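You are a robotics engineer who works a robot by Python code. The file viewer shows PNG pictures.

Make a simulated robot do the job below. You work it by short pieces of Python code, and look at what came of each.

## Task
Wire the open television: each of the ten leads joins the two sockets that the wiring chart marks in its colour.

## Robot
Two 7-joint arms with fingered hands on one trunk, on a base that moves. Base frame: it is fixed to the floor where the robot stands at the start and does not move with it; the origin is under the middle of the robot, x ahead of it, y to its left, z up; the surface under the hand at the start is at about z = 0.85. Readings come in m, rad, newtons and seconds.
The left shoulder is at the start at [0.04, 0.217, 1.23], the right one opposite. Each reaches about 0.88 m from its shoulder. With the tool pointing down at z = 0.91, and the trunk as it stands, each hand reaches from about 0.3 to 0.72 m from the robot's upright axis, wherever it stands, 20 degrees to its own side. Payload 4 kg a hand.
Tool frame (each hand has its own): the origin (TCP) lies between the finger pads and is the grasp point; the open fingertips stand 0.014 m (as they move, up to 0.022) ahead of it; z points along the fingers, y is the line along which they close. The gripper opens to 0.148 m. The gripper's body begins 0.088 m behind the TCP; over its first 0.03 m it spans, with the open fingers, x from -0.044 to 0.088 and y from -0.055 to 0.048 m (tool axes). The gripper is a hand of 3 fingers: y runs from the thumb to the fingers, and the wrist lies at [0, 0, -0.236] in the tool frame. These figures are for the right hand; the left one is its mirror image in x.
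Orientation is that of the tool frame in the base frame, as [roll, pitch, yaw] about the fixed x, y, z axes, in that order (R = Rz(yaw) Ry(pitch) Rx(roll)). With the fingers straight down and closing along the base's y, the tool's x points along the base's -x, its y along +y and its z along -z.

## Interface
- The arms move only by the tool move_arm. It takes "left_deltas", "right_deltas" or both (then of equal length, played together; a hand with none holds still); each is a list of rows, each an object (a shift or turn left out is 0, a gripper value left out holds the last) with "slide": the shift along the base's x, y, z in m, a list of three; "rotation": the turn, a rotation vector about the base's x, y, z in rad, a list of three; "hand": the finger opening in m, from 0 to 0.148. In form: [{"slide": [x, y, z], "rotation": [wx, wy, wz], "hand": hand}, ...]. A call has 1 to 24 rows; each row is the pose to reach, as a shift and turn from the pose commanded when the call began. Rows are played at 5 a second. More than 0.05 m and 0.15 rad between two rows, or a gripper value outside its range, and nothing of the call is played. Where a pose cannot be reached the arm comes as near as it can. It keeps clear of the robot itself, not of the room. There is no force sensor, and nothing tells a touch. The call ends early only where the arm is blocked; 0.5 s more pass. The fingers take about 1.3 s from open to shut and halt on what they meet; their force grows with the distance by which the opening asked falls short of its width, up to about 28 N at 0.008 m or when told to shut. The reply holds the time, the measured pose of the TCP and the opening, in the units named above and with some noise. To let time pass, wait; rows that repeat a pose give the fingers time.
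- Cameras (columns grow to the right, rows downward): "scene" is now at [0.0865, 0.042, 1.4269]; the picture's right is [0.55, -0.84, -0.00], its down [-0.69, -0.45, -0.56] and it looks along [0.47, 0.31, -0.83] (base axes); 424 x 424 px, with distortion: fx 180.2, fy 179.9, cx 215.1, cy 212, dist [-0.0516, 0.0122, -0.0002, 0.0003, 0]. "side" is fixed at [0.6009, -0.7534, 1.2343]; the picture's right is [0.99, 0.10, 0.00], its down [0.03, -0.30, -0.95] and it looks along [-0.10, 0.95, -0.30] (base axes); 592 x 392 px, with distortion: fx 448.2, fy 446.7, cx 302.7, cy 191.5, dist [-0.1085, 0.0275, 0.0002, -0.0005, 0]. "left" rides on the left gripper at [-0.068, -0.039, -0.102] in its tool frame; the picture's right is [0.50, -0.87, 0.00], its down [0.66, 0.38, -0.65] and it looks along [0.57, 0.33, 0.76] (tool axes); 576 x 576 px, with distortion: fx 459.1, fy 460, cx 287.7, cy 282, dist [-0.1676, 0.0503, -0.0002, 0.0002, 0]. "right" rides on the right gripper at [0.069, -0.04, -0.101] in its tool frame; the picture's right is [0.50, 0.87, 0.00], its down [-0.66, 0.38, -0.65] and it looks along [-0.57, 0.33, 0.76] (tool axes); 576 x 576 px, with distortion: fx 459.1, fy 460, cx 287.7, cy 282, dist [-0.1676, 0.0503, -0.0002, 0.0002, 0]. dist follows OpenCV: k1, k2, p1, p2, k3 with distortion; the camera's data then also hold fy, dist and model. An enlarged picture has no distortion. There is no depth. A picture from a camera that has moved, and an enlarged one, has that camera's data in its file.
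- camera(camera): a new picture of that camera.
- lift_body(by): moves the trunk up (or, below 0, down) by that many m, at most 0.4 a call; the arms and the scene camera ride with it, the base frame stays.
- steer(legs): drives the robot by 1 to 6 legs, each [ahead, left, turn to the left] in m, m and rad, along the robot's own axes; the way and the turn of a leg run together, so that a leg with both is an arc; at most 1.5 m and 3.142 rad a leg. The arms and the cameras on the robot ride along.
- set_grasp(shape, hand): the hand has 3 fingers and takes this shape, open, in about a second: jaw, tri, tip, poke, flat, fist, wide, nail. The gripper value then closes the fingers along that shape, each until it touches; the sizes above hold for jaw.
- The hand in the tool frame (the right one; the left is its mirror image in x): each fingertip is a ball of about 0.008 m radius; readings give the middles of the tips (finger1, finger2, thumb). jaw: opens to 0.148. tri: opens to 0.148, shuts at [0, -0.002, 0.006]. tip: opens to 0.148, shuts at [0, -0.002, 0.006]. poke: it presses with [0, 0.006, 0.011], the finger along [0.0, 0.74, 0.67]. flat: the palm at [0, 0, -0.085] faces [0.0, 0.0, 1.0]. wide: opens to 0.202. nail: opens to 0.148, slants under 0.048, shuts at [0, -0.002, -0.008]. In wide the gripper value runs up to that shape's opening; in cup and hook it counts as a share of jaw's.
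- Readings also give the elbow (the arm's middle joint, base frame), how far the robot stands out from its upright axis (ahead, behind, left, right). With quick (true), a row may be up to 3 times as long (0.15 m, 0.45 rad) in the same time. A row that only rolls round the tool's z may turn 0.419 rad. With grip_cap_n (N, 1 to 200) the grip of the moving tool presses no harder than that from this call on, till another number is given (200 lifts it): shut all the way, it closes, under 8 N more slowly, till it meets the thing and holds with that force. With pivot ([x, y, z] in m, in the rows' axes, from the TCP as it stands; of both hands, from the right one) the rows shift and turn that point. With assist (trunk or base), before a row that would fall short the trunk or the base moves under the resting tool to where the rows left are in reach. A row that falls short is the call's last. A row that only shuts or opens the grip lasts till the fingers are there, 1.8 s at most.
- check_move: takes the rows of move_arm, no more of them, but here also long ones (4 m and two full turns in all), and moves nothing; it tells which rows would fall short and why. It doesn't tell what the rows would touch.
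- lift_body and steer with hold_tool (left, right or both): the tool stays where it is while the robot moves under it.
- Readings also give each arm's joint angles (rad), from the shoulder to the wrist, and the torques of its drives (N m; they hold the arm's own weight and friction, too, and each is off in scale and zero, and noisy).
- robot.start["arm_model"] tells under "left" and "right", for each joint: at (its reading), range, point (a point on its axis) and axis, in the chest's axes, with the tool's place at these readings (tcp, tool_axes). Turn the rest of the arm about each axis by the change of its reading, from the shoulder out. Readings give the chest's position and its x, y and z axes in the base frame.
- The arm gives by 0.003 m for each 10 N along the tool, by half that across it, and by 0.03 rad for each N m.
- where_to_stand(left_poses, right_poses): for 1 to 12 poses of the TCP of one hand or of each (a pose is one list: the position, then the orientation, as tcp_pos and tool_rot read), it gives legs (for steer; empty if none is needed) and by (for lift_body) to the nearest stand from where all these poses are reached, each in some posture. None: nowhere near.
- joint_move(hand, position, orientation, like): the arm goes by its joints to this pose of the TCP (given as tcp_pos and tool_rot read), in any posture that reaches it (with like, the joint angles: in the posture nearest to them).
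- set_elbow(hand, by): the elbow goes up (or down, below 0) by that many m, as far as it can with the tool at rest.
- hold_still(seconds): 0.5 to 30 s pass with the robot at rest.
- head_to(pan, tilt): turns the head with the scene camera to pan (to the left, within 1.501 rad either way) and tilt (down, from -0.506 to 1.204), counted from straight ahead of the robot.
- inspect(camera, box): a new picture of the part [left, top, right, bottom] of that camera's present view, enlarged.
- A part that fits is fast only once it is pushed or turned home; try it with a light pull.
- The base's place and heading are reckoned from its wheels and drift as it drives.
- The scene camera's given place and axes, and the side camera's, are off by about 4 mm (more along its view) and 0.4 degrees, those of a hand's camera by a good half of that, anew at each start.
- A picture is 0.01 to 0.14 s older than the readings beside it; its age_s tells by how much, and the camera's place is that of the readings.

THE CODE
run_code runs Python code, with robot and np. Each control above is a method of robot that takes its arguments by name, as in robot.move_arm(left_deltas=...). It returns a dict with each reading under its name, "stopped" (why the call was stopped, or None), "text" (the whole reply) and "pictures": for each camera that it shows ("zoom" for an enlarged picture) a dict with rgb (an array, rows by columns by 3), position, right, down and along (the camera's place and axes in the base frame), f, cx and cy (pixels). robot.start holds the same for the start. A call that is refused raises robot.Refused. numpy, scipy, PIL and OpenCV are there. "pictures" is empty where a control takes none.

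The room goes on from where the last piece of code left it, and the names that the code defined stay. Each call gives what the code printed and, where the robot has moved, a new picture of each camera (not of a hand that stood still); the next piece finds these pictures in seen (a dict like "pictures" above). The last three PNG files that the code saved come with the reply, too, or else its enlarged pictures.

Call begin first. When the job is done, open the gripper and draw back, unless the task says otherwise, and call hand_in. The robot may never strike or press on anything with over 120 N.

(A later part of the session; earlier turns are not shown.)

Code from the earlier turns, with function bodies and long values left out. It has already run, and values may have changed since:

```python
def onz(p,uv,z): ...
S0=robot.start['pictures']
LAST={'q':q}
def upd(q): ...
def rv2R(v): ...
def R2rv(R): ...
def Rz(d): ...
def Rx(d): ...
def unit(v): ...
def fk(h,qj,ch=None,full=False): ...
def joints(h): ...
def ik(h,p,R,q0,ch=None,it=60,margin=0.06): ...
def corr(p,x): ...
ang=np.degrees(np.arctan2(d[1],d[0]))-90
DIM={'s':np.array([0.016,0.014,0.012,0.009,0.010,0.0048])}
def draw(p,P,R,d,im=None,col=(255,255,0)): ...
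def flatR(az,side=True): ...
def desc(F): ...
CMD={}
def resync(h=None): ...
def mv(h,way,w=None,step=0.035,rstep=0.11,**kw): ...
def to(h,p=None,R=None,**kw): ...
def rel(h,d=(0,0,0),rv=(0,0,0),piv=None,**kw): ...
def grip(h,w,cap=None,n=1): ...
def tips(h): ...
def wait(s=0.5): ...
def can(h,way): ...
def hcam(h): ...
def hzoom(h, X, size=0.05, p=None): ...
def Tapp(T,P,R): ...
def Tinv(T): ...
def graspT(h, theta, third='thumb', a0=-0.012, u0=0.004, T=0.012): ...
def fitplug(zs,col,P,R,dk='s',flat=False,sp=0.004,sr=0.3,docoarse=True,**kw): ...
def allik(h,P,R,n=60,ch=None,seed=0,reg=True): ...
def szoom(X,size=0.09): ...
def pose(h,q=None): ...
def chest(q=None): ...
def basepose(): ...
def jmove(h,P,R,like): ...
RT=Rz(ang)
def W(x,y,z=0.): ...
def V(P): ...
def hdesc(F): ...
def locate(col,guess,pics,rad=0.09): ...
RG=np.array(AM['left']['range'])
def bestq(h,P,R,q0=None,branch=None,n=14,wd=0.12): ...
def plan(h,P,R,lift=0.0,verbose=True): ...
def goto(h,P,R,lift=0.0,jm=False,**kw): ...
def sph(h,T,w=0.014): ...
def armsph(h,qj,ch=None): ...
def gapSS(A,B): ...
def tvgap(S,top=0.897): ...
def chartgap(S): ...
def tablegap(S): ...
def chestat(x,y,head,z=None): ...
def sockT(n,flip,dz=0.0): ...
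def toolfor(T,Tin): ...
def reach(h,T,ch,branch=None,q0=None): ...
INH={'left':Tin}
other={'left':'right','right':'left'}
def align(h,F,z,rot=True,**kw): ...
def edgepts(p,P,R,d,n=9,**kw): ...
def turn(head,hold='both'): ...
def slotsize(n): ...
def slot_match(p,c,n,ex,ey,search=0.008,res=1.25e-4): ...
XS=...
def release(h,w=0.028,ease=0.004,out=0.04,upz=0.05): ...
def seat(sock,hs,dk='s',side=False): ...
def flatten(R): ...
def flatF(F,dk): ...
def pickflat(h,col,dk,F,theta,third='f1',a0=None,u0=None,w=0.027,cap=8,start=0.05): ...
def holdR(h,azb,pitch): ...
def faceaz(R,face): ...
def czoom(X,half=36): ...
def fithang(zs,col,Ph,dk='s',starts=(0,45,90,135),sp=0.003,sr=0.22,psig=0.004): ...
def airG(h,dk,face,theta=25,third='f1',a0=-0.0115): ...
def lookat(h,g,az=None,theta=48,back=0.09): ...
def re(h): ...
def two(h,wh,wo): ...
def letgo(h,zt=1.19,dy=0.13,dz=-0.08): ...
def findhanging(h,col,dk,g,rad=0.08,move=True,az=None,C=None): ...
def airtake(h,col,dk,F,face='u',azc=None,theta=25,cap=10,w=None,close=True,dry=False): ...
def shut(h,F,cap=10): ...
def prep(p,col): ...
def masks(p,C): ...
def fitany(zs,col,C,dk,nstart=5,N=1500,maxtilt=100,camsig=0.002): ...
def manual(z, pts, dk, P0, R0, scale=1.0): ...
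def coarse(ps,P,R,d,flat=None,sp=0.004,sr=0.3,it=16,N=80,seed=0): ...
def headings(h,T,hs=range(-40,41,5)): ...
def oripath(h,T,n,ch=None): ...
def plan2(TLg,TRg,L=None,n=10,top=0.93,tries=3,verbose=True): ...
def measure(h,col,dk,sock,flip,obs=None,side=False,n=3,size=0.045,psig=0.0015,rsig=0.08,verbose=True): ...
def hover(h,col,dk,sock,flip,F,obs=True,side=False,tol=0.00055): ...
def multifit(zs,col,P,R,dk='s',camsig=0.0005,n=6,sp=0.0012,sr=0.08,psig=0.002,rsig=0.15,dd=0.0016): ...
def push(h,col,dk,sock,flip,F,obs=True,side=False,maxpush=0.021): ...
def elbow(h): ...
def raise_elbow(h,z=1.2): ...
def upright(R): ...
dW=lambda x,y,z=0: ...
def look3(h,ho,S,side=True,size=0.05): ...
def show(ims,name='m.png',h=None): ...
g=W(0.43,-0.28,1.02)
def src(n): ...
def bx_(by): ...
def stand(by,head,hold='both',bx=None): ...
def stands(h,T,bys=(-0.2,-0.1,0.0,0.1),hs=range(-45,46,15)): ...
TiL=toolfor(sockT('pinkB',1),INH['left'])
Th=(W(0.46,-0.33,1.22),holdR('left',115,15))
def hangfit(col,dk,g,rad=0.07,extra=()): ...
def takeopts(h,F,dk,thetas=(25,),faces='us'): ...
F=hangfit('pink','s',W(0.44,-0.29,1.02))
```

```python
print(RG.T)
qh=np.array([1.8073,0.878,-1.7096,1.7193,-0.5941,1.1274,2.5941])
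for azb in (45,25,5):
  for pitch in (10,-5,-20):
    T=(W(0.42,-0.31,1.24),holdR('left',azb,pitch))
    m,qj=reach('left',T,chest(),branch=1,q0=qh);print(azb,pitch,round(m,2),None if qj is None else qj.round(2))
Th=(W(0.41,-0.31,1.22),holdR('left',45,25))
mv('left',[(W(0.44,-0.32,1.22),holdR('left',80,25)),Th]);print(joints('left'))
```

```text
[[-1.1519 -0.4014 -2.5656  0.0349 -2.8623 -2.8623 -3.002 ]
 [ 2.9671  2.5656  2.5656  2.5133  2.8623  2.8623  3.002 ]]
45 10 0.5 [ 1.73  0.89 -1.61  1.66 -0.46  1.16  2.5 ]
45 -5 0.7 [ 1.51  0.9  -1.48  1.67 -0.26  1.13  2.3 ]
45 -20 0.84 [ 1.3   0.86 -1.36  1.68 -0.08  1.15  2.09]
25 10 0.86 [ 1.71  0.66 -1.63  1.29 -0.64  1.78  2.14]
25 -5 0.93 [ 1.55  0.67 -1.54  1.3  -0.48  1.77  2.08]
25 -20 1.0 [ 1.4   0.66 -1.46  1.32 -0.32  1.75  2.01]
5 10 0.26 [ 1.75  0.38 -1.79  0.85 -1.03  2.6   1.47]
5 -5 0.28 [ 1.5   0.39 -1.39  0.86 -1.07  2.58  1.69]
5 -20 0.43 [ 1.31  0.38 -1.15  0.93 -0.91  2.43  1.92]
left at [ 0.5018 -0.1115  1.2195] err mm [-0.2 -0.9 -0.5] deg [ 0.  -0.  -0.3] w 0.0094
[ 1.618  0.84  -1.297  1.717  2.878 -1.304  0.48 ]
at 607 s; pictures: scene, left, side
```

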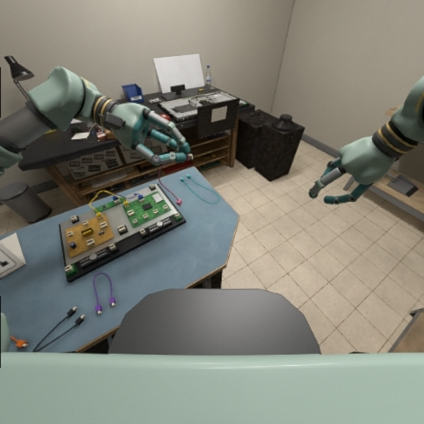

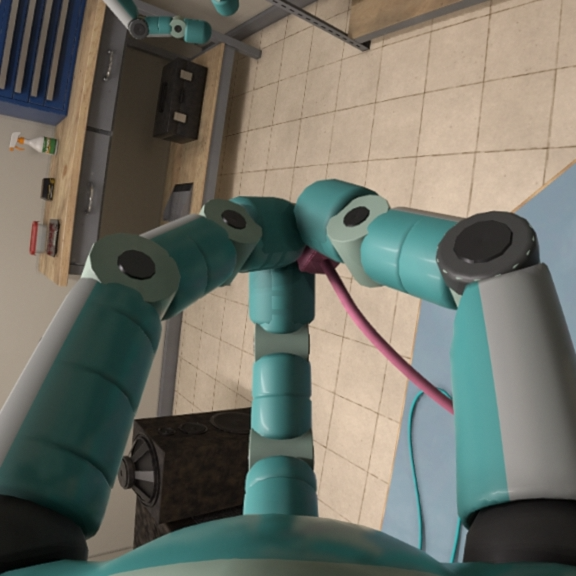

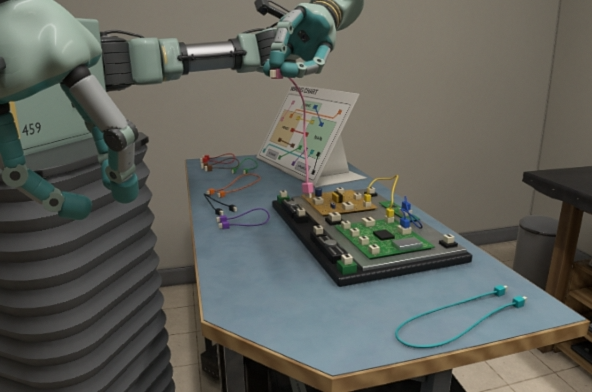

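```python
q0=joints('left');P_,R_=fk('left',q0);print(V(P_),V(pose('left')[0]),np.degrees(R2rv(R_@pose('left')[1].T)))
q1=q0.copy();q1[4]-=np.pi;q1[5]*=-1;q1[6]-=np.pi
P_,R_=fk('left',q1);print(V(P_),np.degrees(R2rv(R_@pose('left')[1].T)))
sols=allik('left',*CMD['left'],n=40);print(type(sols),len(sols))
for s in sols[:14]:print(np.round(s[1] if isinstance(s,tuple) else s,2))
for j in robot.start['arm_model']['left'].items():print(j)
```

```text
[ 0.4048 -0.3096  1.2232] [ 0.4095 -0.3108  1.2195] [ 0.0318 -0.1354  0.159 ]
[ 0.3516 -0.2712  1.3585] [ 4.0422 70.252  -4.6581]
<class 'list'> 27
[ 2.32 -0.34  2.44  1.7   0.17  2.8   0.36]
[ 1.8   0.85 -1.59  1.7  -0.78  1.21  2.75]
[ 1.69  0.85 -1.42  1.7  -0.9   1.27  2.82]
[ 2.32  0.67 -2.45  1.7  -2.55 -1.16 -0.38]
[ 2.35  0.64 -2.5   1.7   0.    1.17  2.08]
[ 2.04  0.82 -1.96  1.7  -0.48  1.14  2.53]
[ 1.07  0.19 -0.    1.7  -2.53  2.69  2.63]
[ 1.47  0.8  -1.08  1.7   2.79 -1.42  0.61]
[ 1.24  0.65 -0.65  1.7   2.66 -1.72  0.93]
[ 1.87  0.85 -1.69  1.7  -0.7   1.19  2.69]
[ 1.49  0.81 -1.11  1.7   2.8  -1.4   0.6 ]
[ 1.35  0.74 -0.86  1.7   2.72 -1.55  0.77]
[ 1.93  0.84 -1.79  1.7  -0.62  1.16  2.64]
[ 1.26  0.67 -0.7   1.7   2.67 -1.68  0.89]
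('at', [-0.31625, 2.28516, 0.20892, 1.80746, -1.37253, 1.50343, -1.67604])
('range', [[-1.15192, 2.96706], [-0.40143, 2.56563], [-2.56563, 2.56563], [0.03491, 2.51327], [-2.86234, 2.86234], [-2.86234, 2.86234], [-3.00197, 3.00197]])
('point', [[0.0347, 0.1442, 0.0012], [0.0347, 0.2144, 0.0014], [0.0568, 0.297, 0.0698], [0.1376, 0.4858, 0.225], [0.2308, 0.4795, 0.2161], [0.4017, 0.4212, 0.1606], [0.4022, 0.4213, 0.1056]])
('axis', [[0.0, -1.0, -0.0018], [0.9517, 0.0006, -0.307], [-0.2011, -0.7544, -0.6248], [-0.0296, 0.6422, -0.7659], [-0.9046, 0.3087, 0.2938], [-0.0966, 0.8596, 0.5018], [-0.0086, -0.0029, 1.0]])
('slides', [False, False, False, False, False, False, False])
('tcp', [0.4037, 0.4218, -0.0751])
('tool_axes', [[-1.0, -0.0015, -0.0086], [-0.0015, 1.0, 0.0029], [0.0086, 0.0029, -1.0]])
at 607 s; pictures: none, as the robot has not moved
```

```python
Th=(W(0.42,-0.31,1.24),holdR('left',45,-15))
m,q1=reach('left',Th,chest(),branch=1,q0=qh);print(m,q1.round(2))
for t in np.linspace(0,1,9):
    P_,R_=fk('left',q0+(q1-q0)*t);Pp,Rp=Tapp((P_,R_),*INH['left'])
    print(V(P_).round(3),'z',(RT.T@R_[:,2]).round(2),'a',(RT.T@Rp[:,0]).round(2),'u',(RT.T@Rp[:,1]).round(2))
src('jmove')
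```

```text
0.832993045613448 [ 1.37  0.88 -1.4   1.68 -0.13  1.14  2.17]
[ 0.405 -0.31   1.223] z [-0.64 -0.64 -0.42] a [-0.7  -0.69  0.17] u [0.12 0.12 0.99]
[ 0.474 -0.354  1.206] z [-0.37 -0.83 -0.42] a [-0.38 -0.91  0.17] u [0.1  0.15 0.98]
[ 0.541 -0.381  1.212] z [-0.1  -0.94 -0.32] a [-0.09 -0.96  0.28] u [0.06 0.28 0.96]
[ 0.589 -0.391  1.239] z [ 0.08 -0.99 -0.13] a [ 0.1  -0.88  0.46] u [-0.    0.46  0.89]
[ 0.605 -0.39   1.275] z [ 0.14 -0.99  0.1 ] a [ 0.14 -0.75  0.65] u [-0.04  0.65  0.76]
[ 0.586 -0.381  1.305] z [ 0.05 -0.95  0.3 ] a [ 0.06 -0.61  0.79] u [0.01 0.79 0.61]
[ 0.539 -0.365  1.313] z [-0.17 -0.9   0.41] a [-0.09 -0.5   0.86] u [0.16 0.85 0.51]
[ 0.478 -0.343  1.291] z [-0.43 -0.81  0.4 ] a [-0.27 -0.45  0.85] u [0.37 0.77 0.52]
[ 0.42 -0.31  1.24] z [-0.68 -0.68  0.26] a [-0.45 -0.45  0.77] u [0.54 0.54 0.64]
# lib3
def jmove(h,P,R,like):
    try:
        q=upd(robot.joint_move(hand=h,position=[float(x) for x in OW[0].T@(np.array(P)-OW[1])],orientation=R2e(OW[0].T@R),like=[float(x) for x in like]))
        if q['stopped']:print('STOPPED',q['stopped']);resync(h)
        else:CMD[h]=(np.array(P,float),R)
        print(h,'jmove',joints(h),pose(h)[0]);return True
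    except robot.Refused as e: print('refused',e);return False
at 607 s; pictures: none, as the robot has not moved
```

```python
jmove('left',*Th,q1);wait(3.0)
F=hangfit('pink','s',W(0.44,-0.29,1.03));takeopts('right',F,'s')
```

```text
refused it found no way there; nothing moved
P(tv) [ 0.4544 -0.2988  1.017 ] saz -149.9 a [ 0.002 -0.157 -0.988] inl 113/225 med 0.148 u az 301 s az 210
u 25 az 301 cost 2.37 margin 0.17 gap 0.002
u 25 az 121 cost 1.55 margin 0.15 gap 0.004
s 25 az 210 cost 0.34 margin 0.54 gap -0.018
at 611 s; pictures: scene, side, m.png
```

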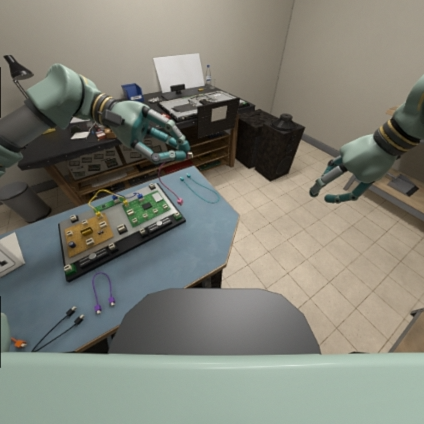

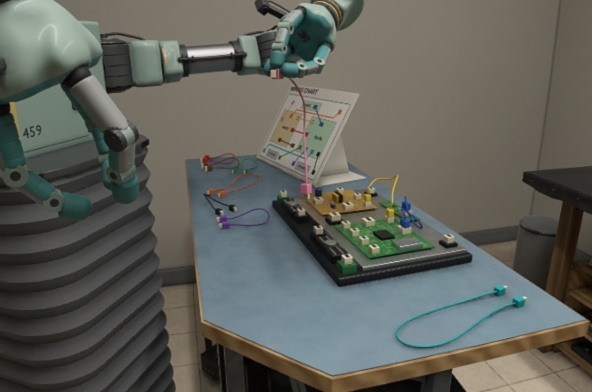

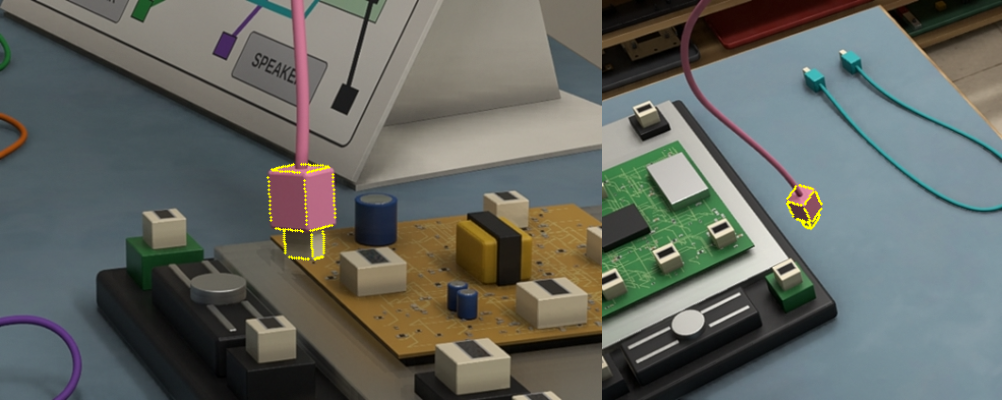

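```python
def jlegs(h,T,q1,ts=(0.3,0.72)):
    q0=joints(h)
    for t in ts:
        qt=q0+(q1-q0)*t
        if not jmove(h,*fk(h,qt),qt):return False
    return jmove(h,*T,q1)
print(jlegs('left',Th,q1));wait(3.0)
F=hangfit('pink','s',W(0.44,-0.29,1.03));takeopts('right',F,'s')
```

```text
left jmove [ 1.665  0.869 -1.489  1.731  2.023 -0.464  0.949] [ 0.6738 -0.1163  1.2207]
refused it found no way there; nothing moved
False
Traceback (most recent call last):
  File "code133", line 8, in <module>
    F=hangfit('pink','s',W(0.44,-0.29,1.03));takeopts('right',F,'s')
  File "code127", line 6, in hangfit
    zs=[szoom(C,0.04),czoom(C,36)]
        ~~~~~^^^^^^^^
  File "code26", line 23, in szoom
    p=corr(S0['side'],XS);uv=proj(p,X);hy=max(33,size/2*p['f']/np.linalg.norm(X-p['position']));hx=hy*592/392
                             ~~~~^^^^^
  File "code3", line 20, in proj
    X0=np.array(X,float); X=X0.reshape(-1,3)
                            ~~~~~~~~~~^^^^^^
ValueError: cannot reshape array of size 1 into shape (3)
at 616 s; pictures: scene, left, side, 1071_zoom.png, 1073_zoom.png
```

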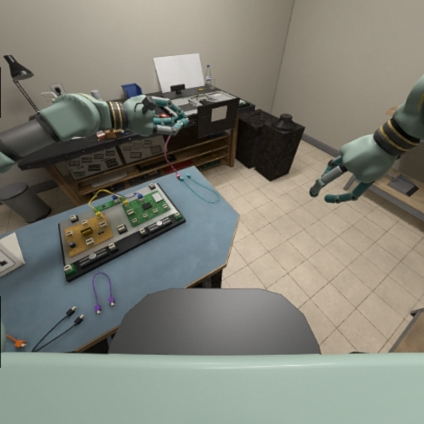

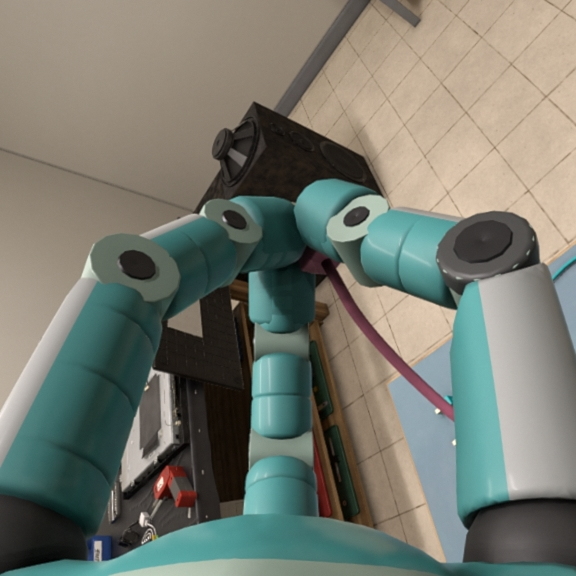

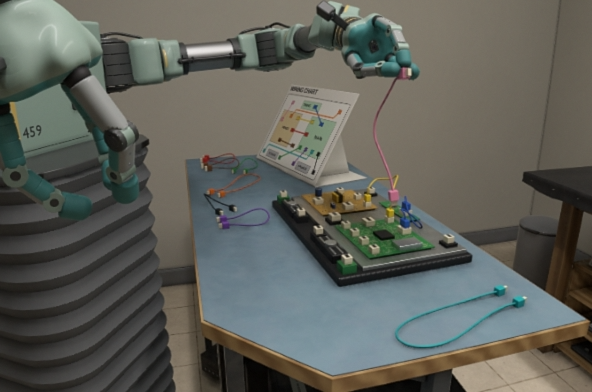

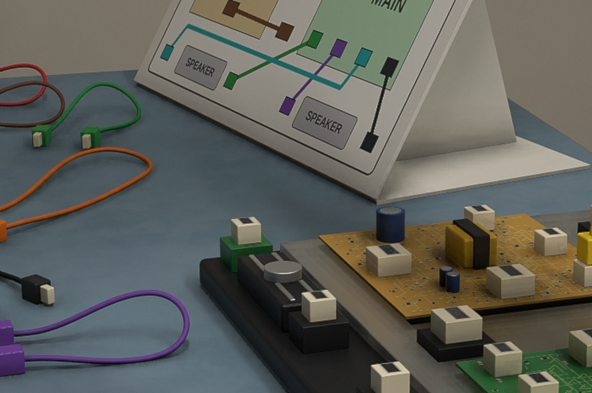

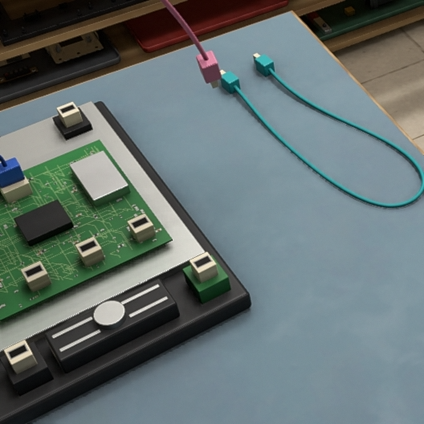

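```python
q0=joints('left');qt=q0.copy();qt[5]=0.4;qt[4]-=0.2;qt[6]+=0.1
P_,R_=fk('left',qt);print(V(P_),RT.T@R_[:,2])
ok=jmove('left',P_,R_,qt)
if not ok:
    way=[fk('left',q0+(qt-q0)*t) for t in np.linspace(0.15,1,7)]
    print(can('left',way))
```

```text
[ 0.5977 -0.3646  1.3883] [ 0.161  -0.8766  0.4535]
left jmove [ 1.845  0.871 -1.742  1.758  1.801  0.552  1.089] [ 0.6956 -0.0807  1.3881]
at 619 s; pictures: scene, left, side
```

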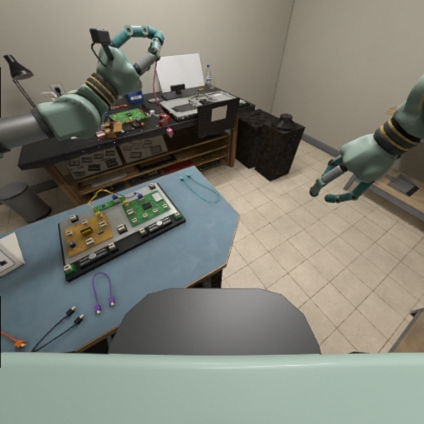

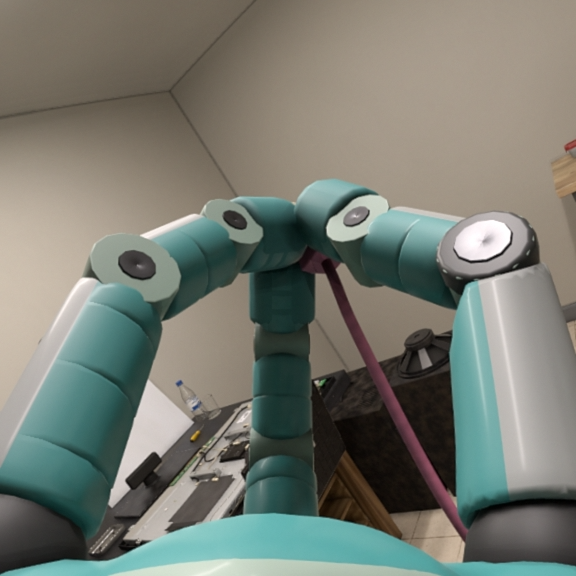

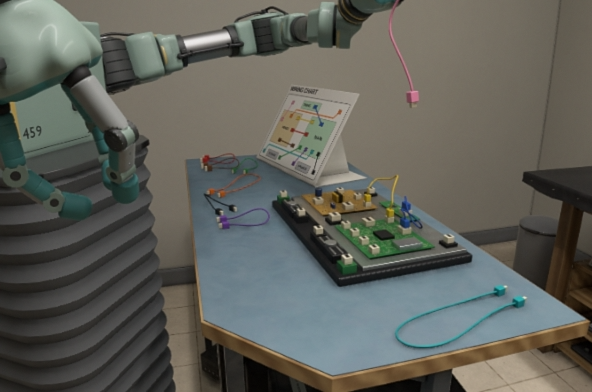

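```python
q0=joints('left');way=[fk('left',q0+(q1-q0)*t) for t in np.linspace(0.125,1,8)];way[-1]=Th
ok,t=can('left',way);print(ok,t)
if ok:
    mv('left',way);print(joints('left'));wait(3)
    F=hangfit('pink','s',W(0.44,-0.29,1.03));takeopts('right',F,'s',thetas=(25,))
```

```text
True every row is in reach
left at [ 0.5121 -0.1061  1.2414] err mm [1.1 0.3 1.4] deg [-0.1  0.1  0. ] w 0.0094
[ 1.763  0.859 -1.965  1.7    0.222  1.253  1.798]
P(tv) [ 0.4434 -0.3226  1.0186] saz -135.3 a [ 0.02  -0.195 -0.981] inl 101/227 med 0.189 u az 316 s az 225
u 25 az 316 cost 3.67 margin 0.06 gap -0.002
u 25 az 136 cost 0.87 margin 0.29 gap 0.008
s 25 az 225 cost 0.30 margin 0.61 gap 0.004
at 626 s; pictures: scene, left, side, m.png
```

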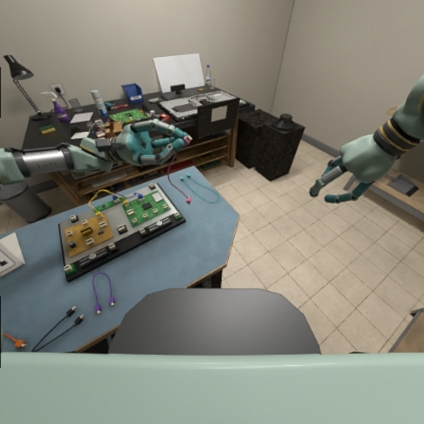

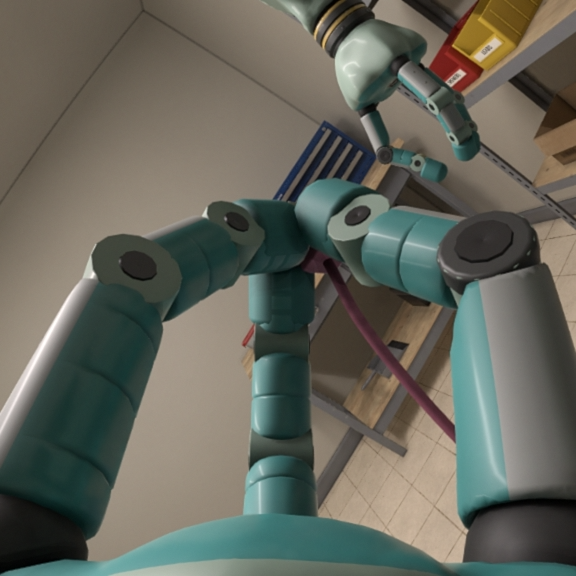

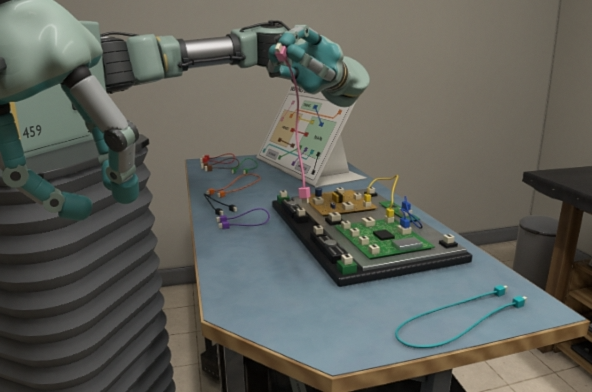

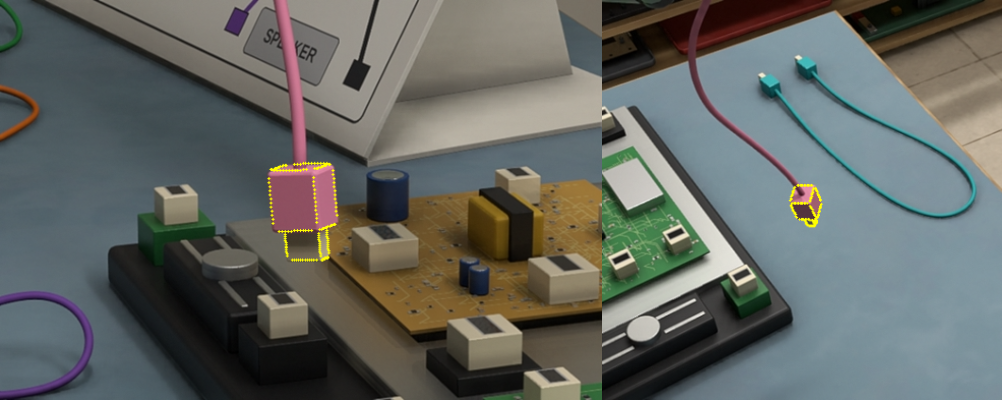

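```python
F=airtake('right','pink','s',F,face='s',azc=225,theta=28,cap=10)
print(F and F['ok'])
if F: show(F['ims'],h=480)
```

```text
face s az 225 tool z [ 0.35  0.15 -0.92] hand gap 0.014 tv 0.208
[2, 9, 1, 4] P(tv) [ 0.442  -0.3231  1.0152] saz -85.8 a [ 0.109  0.294 -0.95 ] inl 9/10 med 0.021
False
at 634 s; pictures: scene, right, left, side, m.png
```

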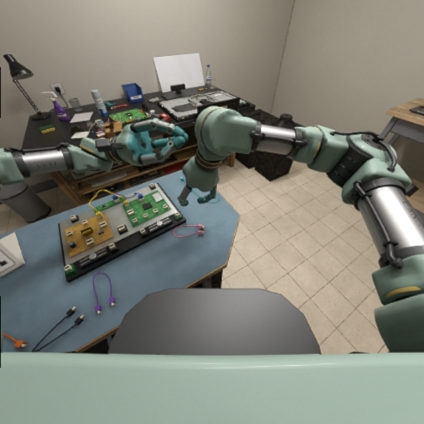

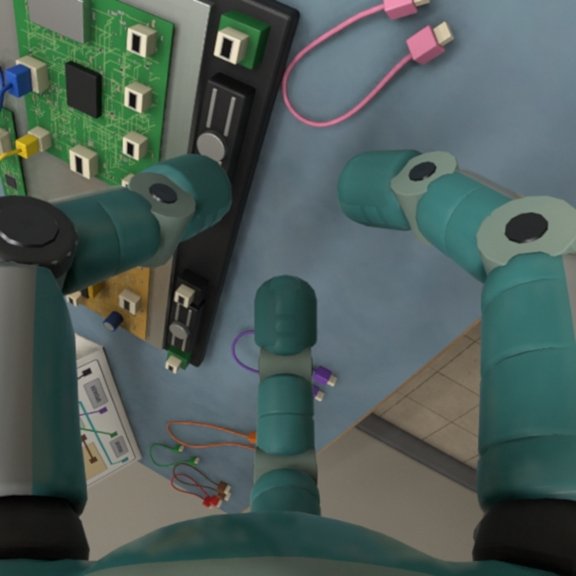

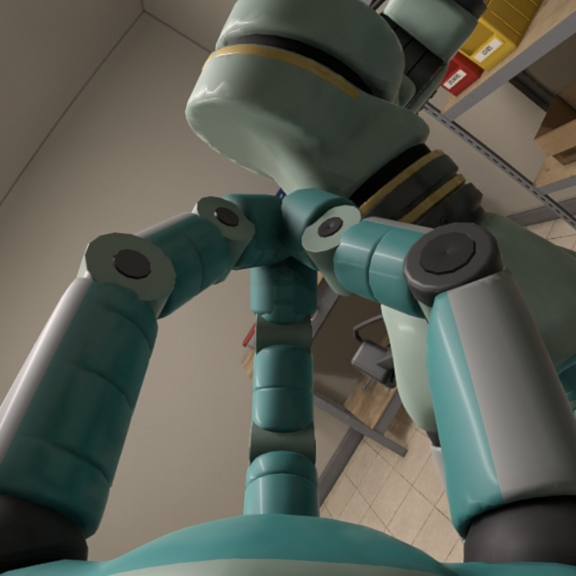

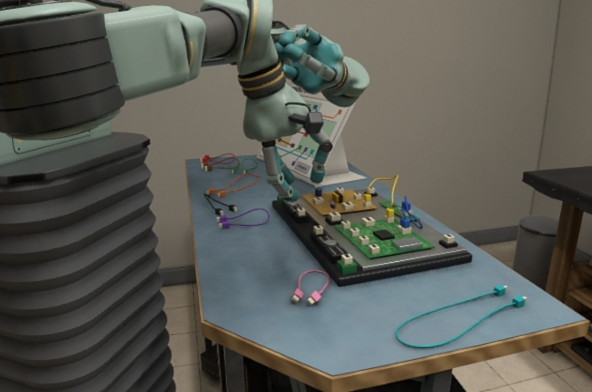

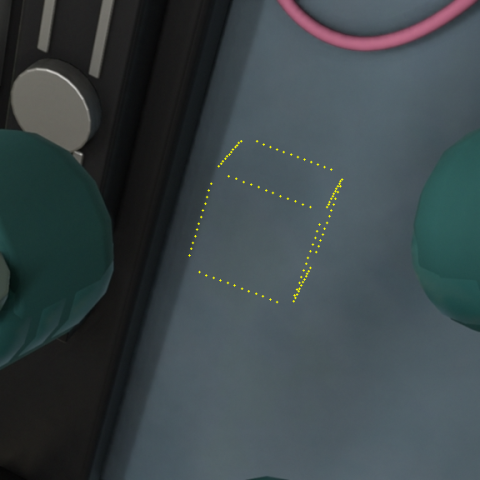

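```python
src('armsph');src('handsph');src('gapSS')
A=armsph('right',joints('right'));Pp=Tapp(pose('left'),*INH['left'])[0]
print(np.round(np.linalg.norm(A[:,:3]-Pp,axis=1)-A[:,3],3))
rel('right',dW(-0.05,-0.07,0.0))
g=W(0.42,-0.36,0.857)
show([szoom(g,0.1)['rgb'],hzoom('right',g,0.14)['rgb'],czoom(g,36)['rgb']])
```

```text
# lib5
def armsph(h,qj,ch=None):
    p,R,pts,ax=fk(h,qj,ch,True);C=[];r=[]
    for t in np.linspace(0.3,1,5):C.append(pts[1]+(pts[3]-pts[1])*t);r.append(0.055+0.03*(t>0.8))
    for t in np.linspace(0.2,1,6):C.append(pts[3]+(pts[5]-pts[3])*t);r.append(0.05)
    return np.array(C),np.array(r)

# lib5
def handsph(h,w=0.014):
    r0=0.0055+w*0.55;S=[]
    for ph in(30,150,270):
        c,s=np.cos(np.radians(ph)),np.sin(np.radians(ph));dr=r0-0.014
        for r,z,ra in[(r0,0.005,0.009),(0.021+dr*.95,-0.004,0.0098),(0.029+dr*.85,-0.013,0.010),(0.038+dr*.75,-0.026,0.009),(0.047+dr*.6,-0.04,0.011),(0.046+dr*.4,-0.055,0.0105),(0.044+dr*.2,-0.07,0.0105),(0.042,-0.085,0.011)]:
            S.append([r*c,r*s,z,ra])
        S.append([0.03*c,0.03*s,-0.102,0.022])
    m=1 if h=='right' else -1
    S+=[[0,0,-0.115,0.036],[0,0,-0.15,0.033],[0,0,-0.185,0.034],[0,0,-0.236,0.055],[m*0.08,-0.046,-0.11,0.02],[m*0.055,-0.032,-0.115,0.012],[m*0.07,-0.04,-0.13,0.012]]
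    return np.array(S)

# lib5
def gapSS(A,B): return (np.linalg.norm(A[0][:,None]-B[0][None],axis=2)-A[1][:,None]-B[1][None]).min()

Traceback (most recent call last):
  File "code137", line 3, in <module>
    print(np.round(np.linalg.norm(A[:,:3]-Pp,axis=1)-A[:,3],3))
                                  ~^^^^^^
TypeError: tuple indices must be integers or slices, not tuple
at 634 s; pictures: none, as the robot has not moved
```

```python
Pp=Tapp(pose('left'),*INH['left'])[0]
p,R,pts,ax=fk('right',joints('right'),None,True)
for k in (4,5,6):print(k,V(pts[k]),RT.T@ax[k],np.linalg.norm(pts[k]-Pp))
print('plug',V(Pp))
rel('right',dW(-0.05,-0.07,0.0))
g=W(0.42,-0.36,0.857)
show([szoom(g,0.1)['rgb'],hzoom('right',g,0.14)['rgb'],czoom(g,36)['rgb']])
```

```text
4 [ 0.2307 -0.5121  1.2421] [0.5927 0.7925 0.1437] 0.25921923052827317
5 [ 0.3427 -0.3624  1.2692] [ 0.9816 -0.0708 -0.1776] 0.08121250500753417
6 [ 0.3621 -0.3538  1.2185] [ 0.3539  0.1556 -0.9223] 0.059714775830285206
plug [ 0.4078 -0.3228  1.2412]
right at [ 0.5147 -0.2016  1.0476] err mm [ 2.8  2.8 -1.9] deg [ 0.1 -0.1  0.1] w 0.0357
at 635 s; pictures: scene, right, side, m.png
```

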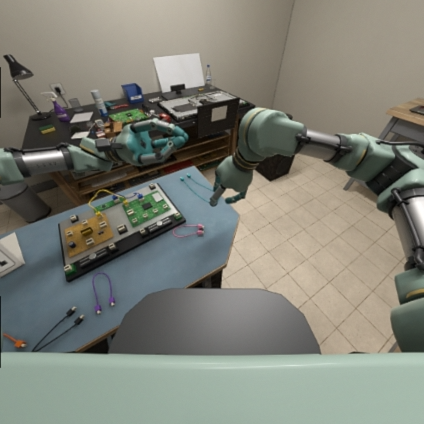

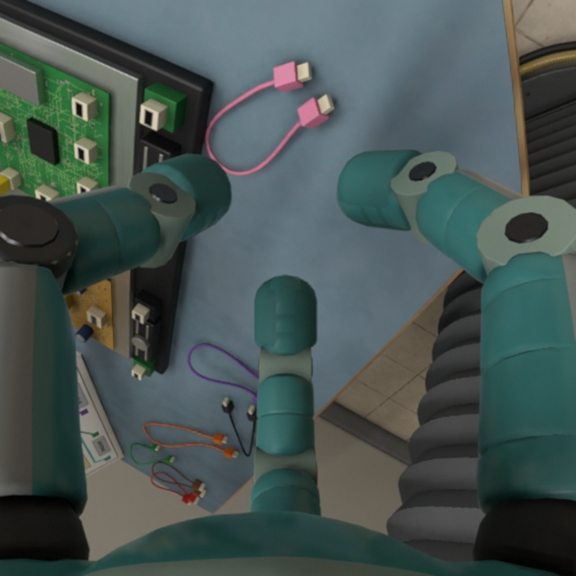

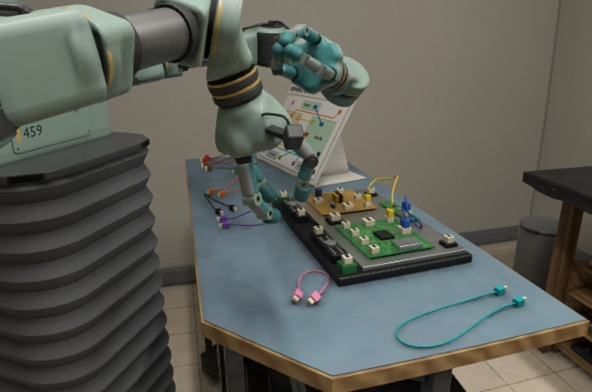

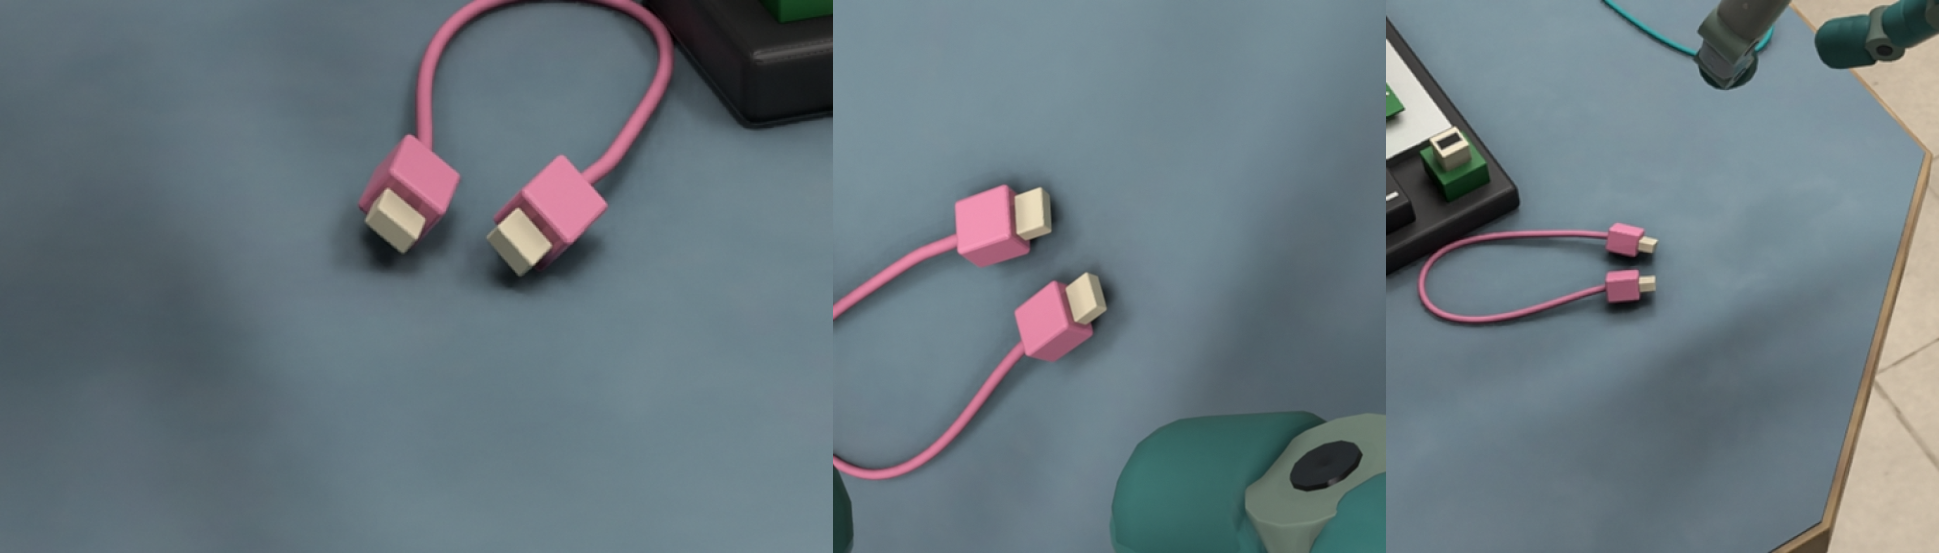

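```python
pr=hcam('right');ps_=corr(S0['side'],XS)
Ff=[]
for uvR,uvS in [((289,77),(317,296)),((313,112),(299,294))]:
    C=onz(pr,np.array(uvR,float),0.858);C2=onz(ps_,np.array(uvS,float),0.858);print(V(C),V(C2))
    zs=[hzoom('right',C,0.035),szoom(C,0.03)]
    best=None
    for roll in (45,135):
      for az in (235,255):
        R0=flatR(az+ang)@Rx(roll)
        f=multifit(zs,'pink',C+0.008*R0[:,0],R0,'s',n=3,psig=0.004,rsig=0.4,camsig=0.002,sp=0.002,sr=0.15)
        if best is None or f['inl']>best['inl']:best=f
    print(best['inl'],best['n'],V(best['P']),(RT.T@best['R']).T.round(2));Ff.append(best)
show(Ff[0]['ims']+Ff[1]['ims'])
```

```text
[ 0.4486 -0.3531  0.858 ] [ 0.4565 -0.3452  0.858 ]
149 275 [ 0.4405 -0.3628  0.8646] [[-0.76 -0.65  0.01]
 [-0.52  0.62  0.58]
 [-0.39  0.43 -0.81]]
[ 0.4255 -0.3375  0.858 ] [ 0.4311 -0.3298  0.858 ]
167 280 [ 0.4209 -0.3443  0.8607] [[-0.5  -0.86  0.03]
 [-0.67  0.41  0.62]
 [-0.54  0.29 -0.79]]
at 635 s; pictures: m.png
```

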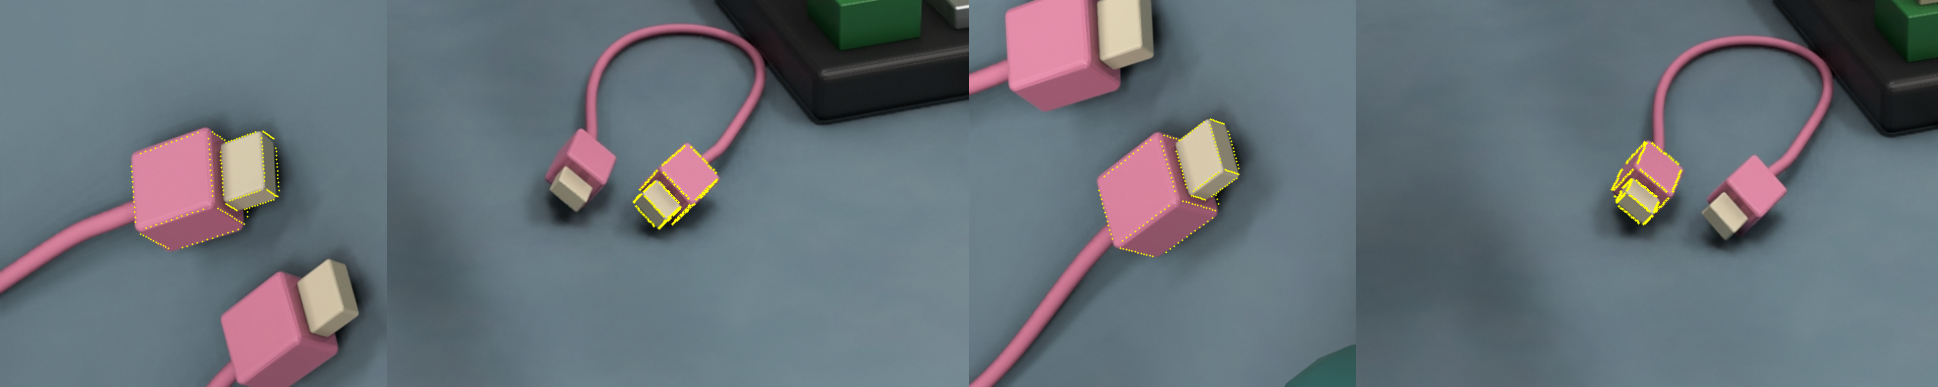

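```python
def wristsph(h,qj,ch=None):
    p,R,pts,ax=fk(h,qj,ch,True)
    return np.array([pts[5]+0.04*ax[5],pts[5],pts[5]-0.06*ax[4],pts[5]-0.13*ax[4]]),np.array([0.05,0.05,0.047,0.047])
def cat(*S):return np.concatenate([s[0] for s in S]),np.concatenate([s[1] for s in S])
def fullsph(h,T,w=0.014,qj=None,ch=None):
    if qj is None:
        qj,ok=ik(h,T[0],T[1],joints(h),ch)
        if not ok:qj=bestq(h,*T)[1]
    S=sph(h,T,w)
    return S if qj is None else cat(S,wristsph(h,qj,ch),armsph(h,qj,ch))
def plugsph(h):
    P,R=Tapp(CMD[h],*INH[h]);return np.array([P+0.004*R[:,0],P-0.008*R[:,0]]),np.array([0.007,0.011])
F=Ff[0];a=unit(F['R'][:,0]*[1,1,0]);sup=F['R'][:,2]*np.sign(F['R'][2,2])
roll=np.degrees(np.arctan2(np.cross([0,0,1],sup)@a,sup[2]));print('roll',roll)
Cb=F['P'].copy();print(V(Cb))
def rolledT(P,a,roll,th,u0,w=0.024):
    upv=rv2R(a*np.radians(roll))@np.array([0,0,1.]);Rv=np.stack([a,upv,np.cross(a,upv)],1)
    T=Tapp((P,Rv),*graspT('left',th,'f1',a0=-0.010,u0=u0,T=0.013))
    return T
P0=Cb.copy();P0[2]=0.859
for th in (35,42,50):
  for rl in (12,18):
    T=rolledT(P0,a,np.sign(roll)*rl,th,0.003)
    S_=sph('left',T,0.024)
    print(th,rl,'table %.4f tv %.4f'%(tablegap(S_),tvgap(S_)),reach('left',T,chest())[0],gapSS(fullsph('left',T),fullsph('right',CMD['right'])))
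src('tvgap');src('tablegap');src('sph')
```

```text
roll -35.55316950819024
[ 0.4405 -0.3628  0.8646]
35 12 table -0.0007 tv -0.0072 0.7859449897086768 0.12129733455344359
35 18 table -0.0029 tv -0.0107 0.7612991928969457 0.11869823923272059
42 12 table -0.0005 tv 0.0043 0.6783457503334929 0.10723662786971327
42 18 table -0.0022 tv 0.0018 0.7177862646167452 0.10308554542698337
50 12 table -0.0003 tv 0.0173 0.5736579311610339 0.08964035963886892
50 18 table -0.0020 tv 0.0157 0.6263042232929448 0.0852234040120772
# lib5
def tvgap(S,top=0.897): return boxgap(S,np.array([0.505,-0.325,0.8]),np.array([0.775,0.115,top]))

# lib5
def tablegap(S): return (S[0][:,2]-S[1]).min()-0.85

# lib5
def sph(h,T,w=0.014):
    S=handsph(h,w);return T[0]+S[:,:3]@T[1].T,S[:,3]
at 635 s; pictures: none, as the robot has not moved
```

```python
grip('left',0.024,cap=10)
T=rolledT(P0,a,-14,42,0.0035)
Tp=(T[0]-0.03*T[1][:,2]+[0,0,0.012],T[1])
print(goto('left',Tp[0]+[0,0,0.06],Tp[1]));to('left',Tp[0]);wait(0.5)
pr=lambda P,R:np.r_[(P[2]-0.859)/0.0005,R[2,0]/0.03]
z=hzoom('left',P0-0.005*a,0.06)
F=fitplug([z],'pink',P0,F['R'],'s',sp=0.004,sr=0.1,prior=pr,camsig=1e-5);print(desc(F),V(F['P']))
show([draw(z,F['P'],F['R'],DIM['s'])])
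```

```text
left at [ 0.5728 -0.1222  0.9612] err mm [ 0.6 -1.3 -2.6] deg [-0.3  0.  -0.2] w 0.0249
True
left at [ 0.5733 -0.12    0.9018] err mm [ 1.1  0.9 -2. ] deg [-0.3 -0.  -0.1] w 0.0249
P [ 0.553  -0.1433  0.8596] az -115.7 el -1.8 u [-0.728  0.329  0.601] inl 50/69 med 0.107 [ 0.4427 -0.3611  0.8596]
at 642 s; pictures: scene, left, side, m.png
```

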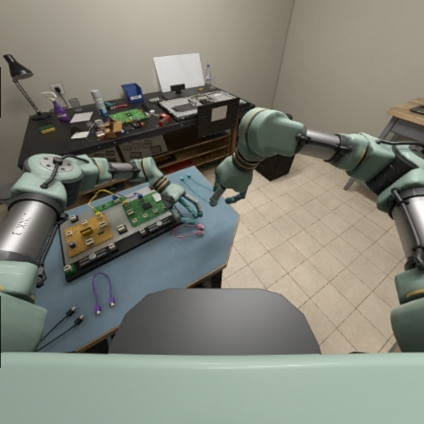

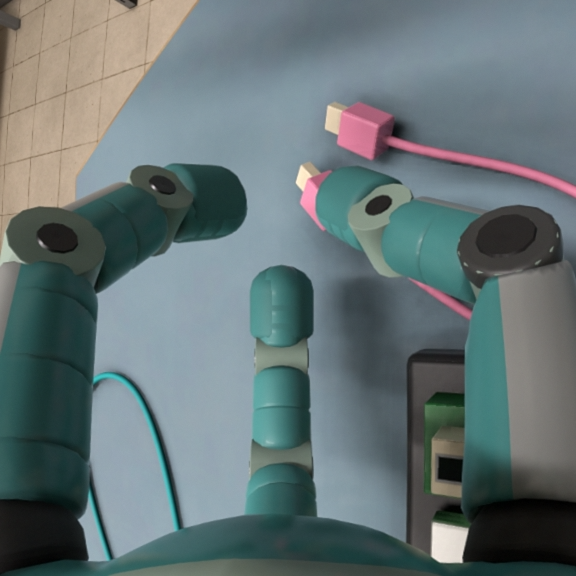

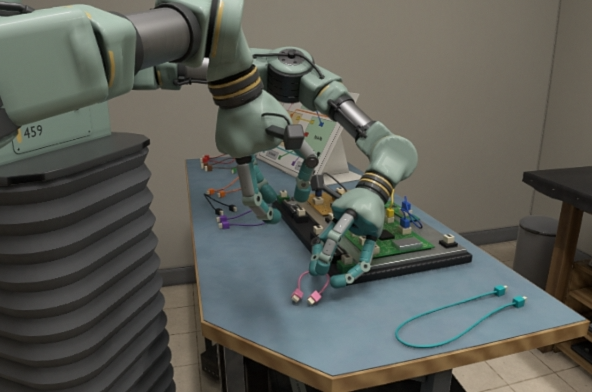

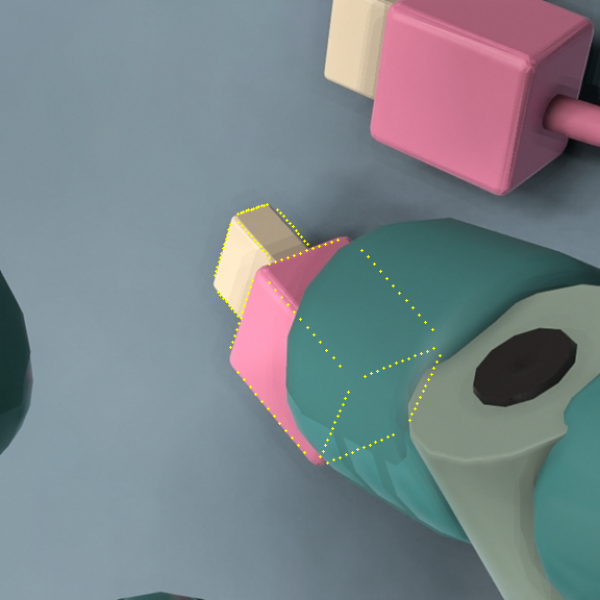

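```python
def stepto(h,T,off=np.zeros(3)):
    # command so that the measured pose lands on T
    P,R=pose(h);dP=T[0]+off-P;dR=T[1]@R.T
    mv(h,[(CMD[h][0]+dP,dR@CMD[h][1])],step=0.015,verbose=False);wait(0.5);return dP
ims=[]
for back in (0.012,0.004,0.0):
    a=unit(F['R'][:,0]*[1,1,0]);T=rolledT(F['P'],a,-14,42,0.0035)
    d=stepto('left',T,np.array([0,0,back])-0.4*back*a)
    z=hzoom('left',F['P']-0.005*a,0.05)
    F=fitplug([z],'pink',F['P'],F['R'],'s',sp=0.0015,sr=0.05,prior=pr,camsig=1e-5);print(desc(F),(d*1000).round(1))
    ims.append(draw(z,F['P'],F['R'],DIM['s']))
T=rolledT(F['P'],unit(F['R'][:,0]*[1,1,0]),-14,42,0.0035);print((T[0]-pose('left')[0])*1000)
show(ims+[szoom(F['P'],0.05)['rgb']])
```

```text
P [ 0.5539 -0.1427  0.859 ] az -114.5 el -1.7 u [-0.761  0.329  0.559] inl 61/98 med 0.124 [-11.6 -11.5 -17.3]
P [ 0.5546 -0.142   0.8587] az -113.7 el -1.7 u [-0.77   0.32   0.551] inl 60/96 med 0.108 [-0.1 -3.8 -9.1]
P [ 0.5553 -0.1439  0.8592] az -115.1 el -0.4 u [-0.752  0.348  0.56 ] inl 64/97 med 0.109 [ 0.6 -1.1 -5.2]
[-2.2383 -1.9762  0.4085]
at 646 s; pictures: scene, left, side, m.png
```

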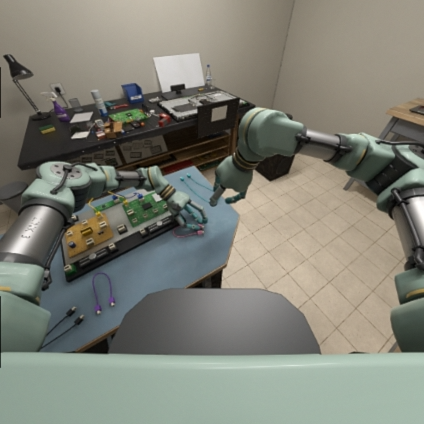

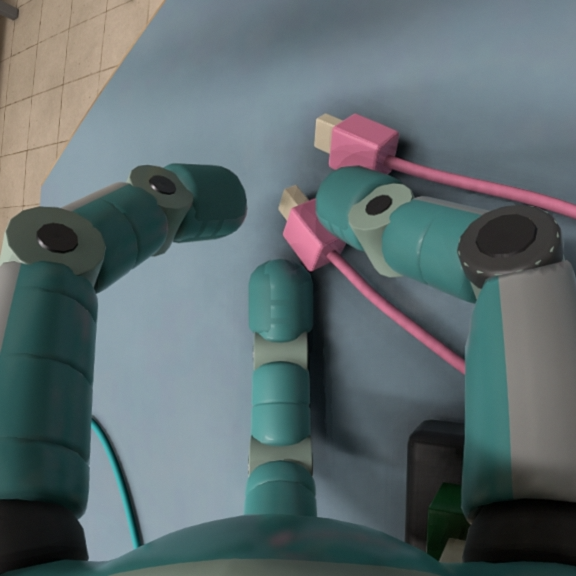

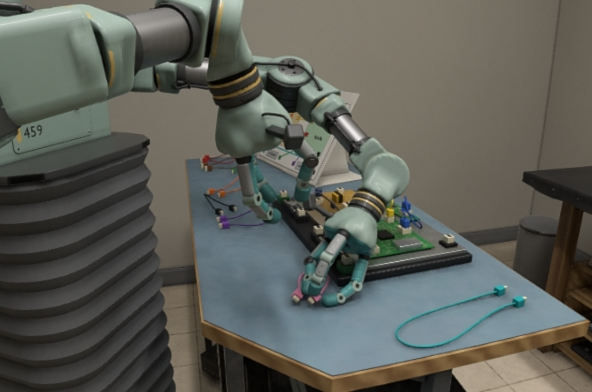

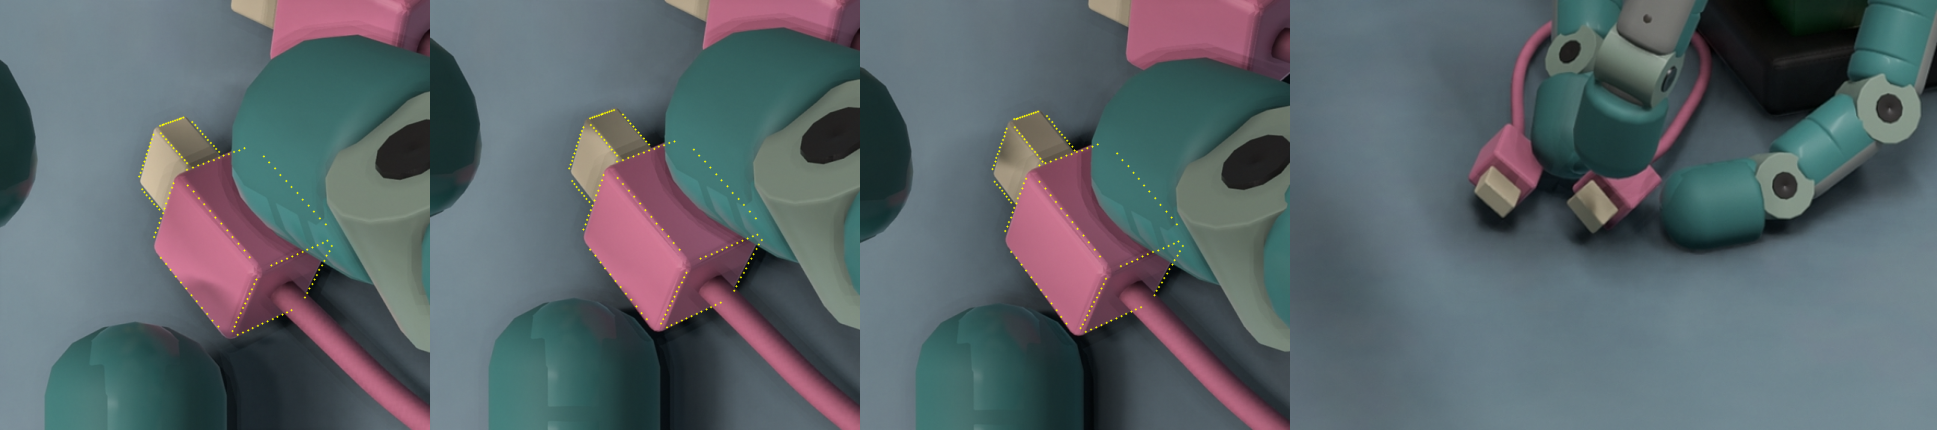

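```python
stepto('left',T,np.array([0,0,-0.0007]));print((T[0]-pose('left')[0])*1000)
grip('left',0.0,cap=3);wait(1.0);print(tips('left').ravel()*1000,LAST['q']['left_width'])
im1=[hzoom('left',F['P']-0.005*a,0.05)['rgb'],szoom(F['P'],0.04)['rgb']]
grip('left',0.0,cap=6);wait(1.0);print(tips('left').ravel()*1000,LAST['q']['left_width'])
show(im1+[hzoom('left',F['P']-0.005*a,0.05)['rgb'],szoom(F['P'],0.04)['rgb']])
```

```text
[ 0.466   0.9198 -0.8915]
[ -4.    1.9   4.2  12.1   9.5   5.1  -0.2 -16.3   6.3] 0.0135
[ -4.    1.9   4.2  11.6   8.3   4.8  -0.2 -16.3   6.3] 0.0133
at 651 s; pictures: scene, left, side, m.png
```

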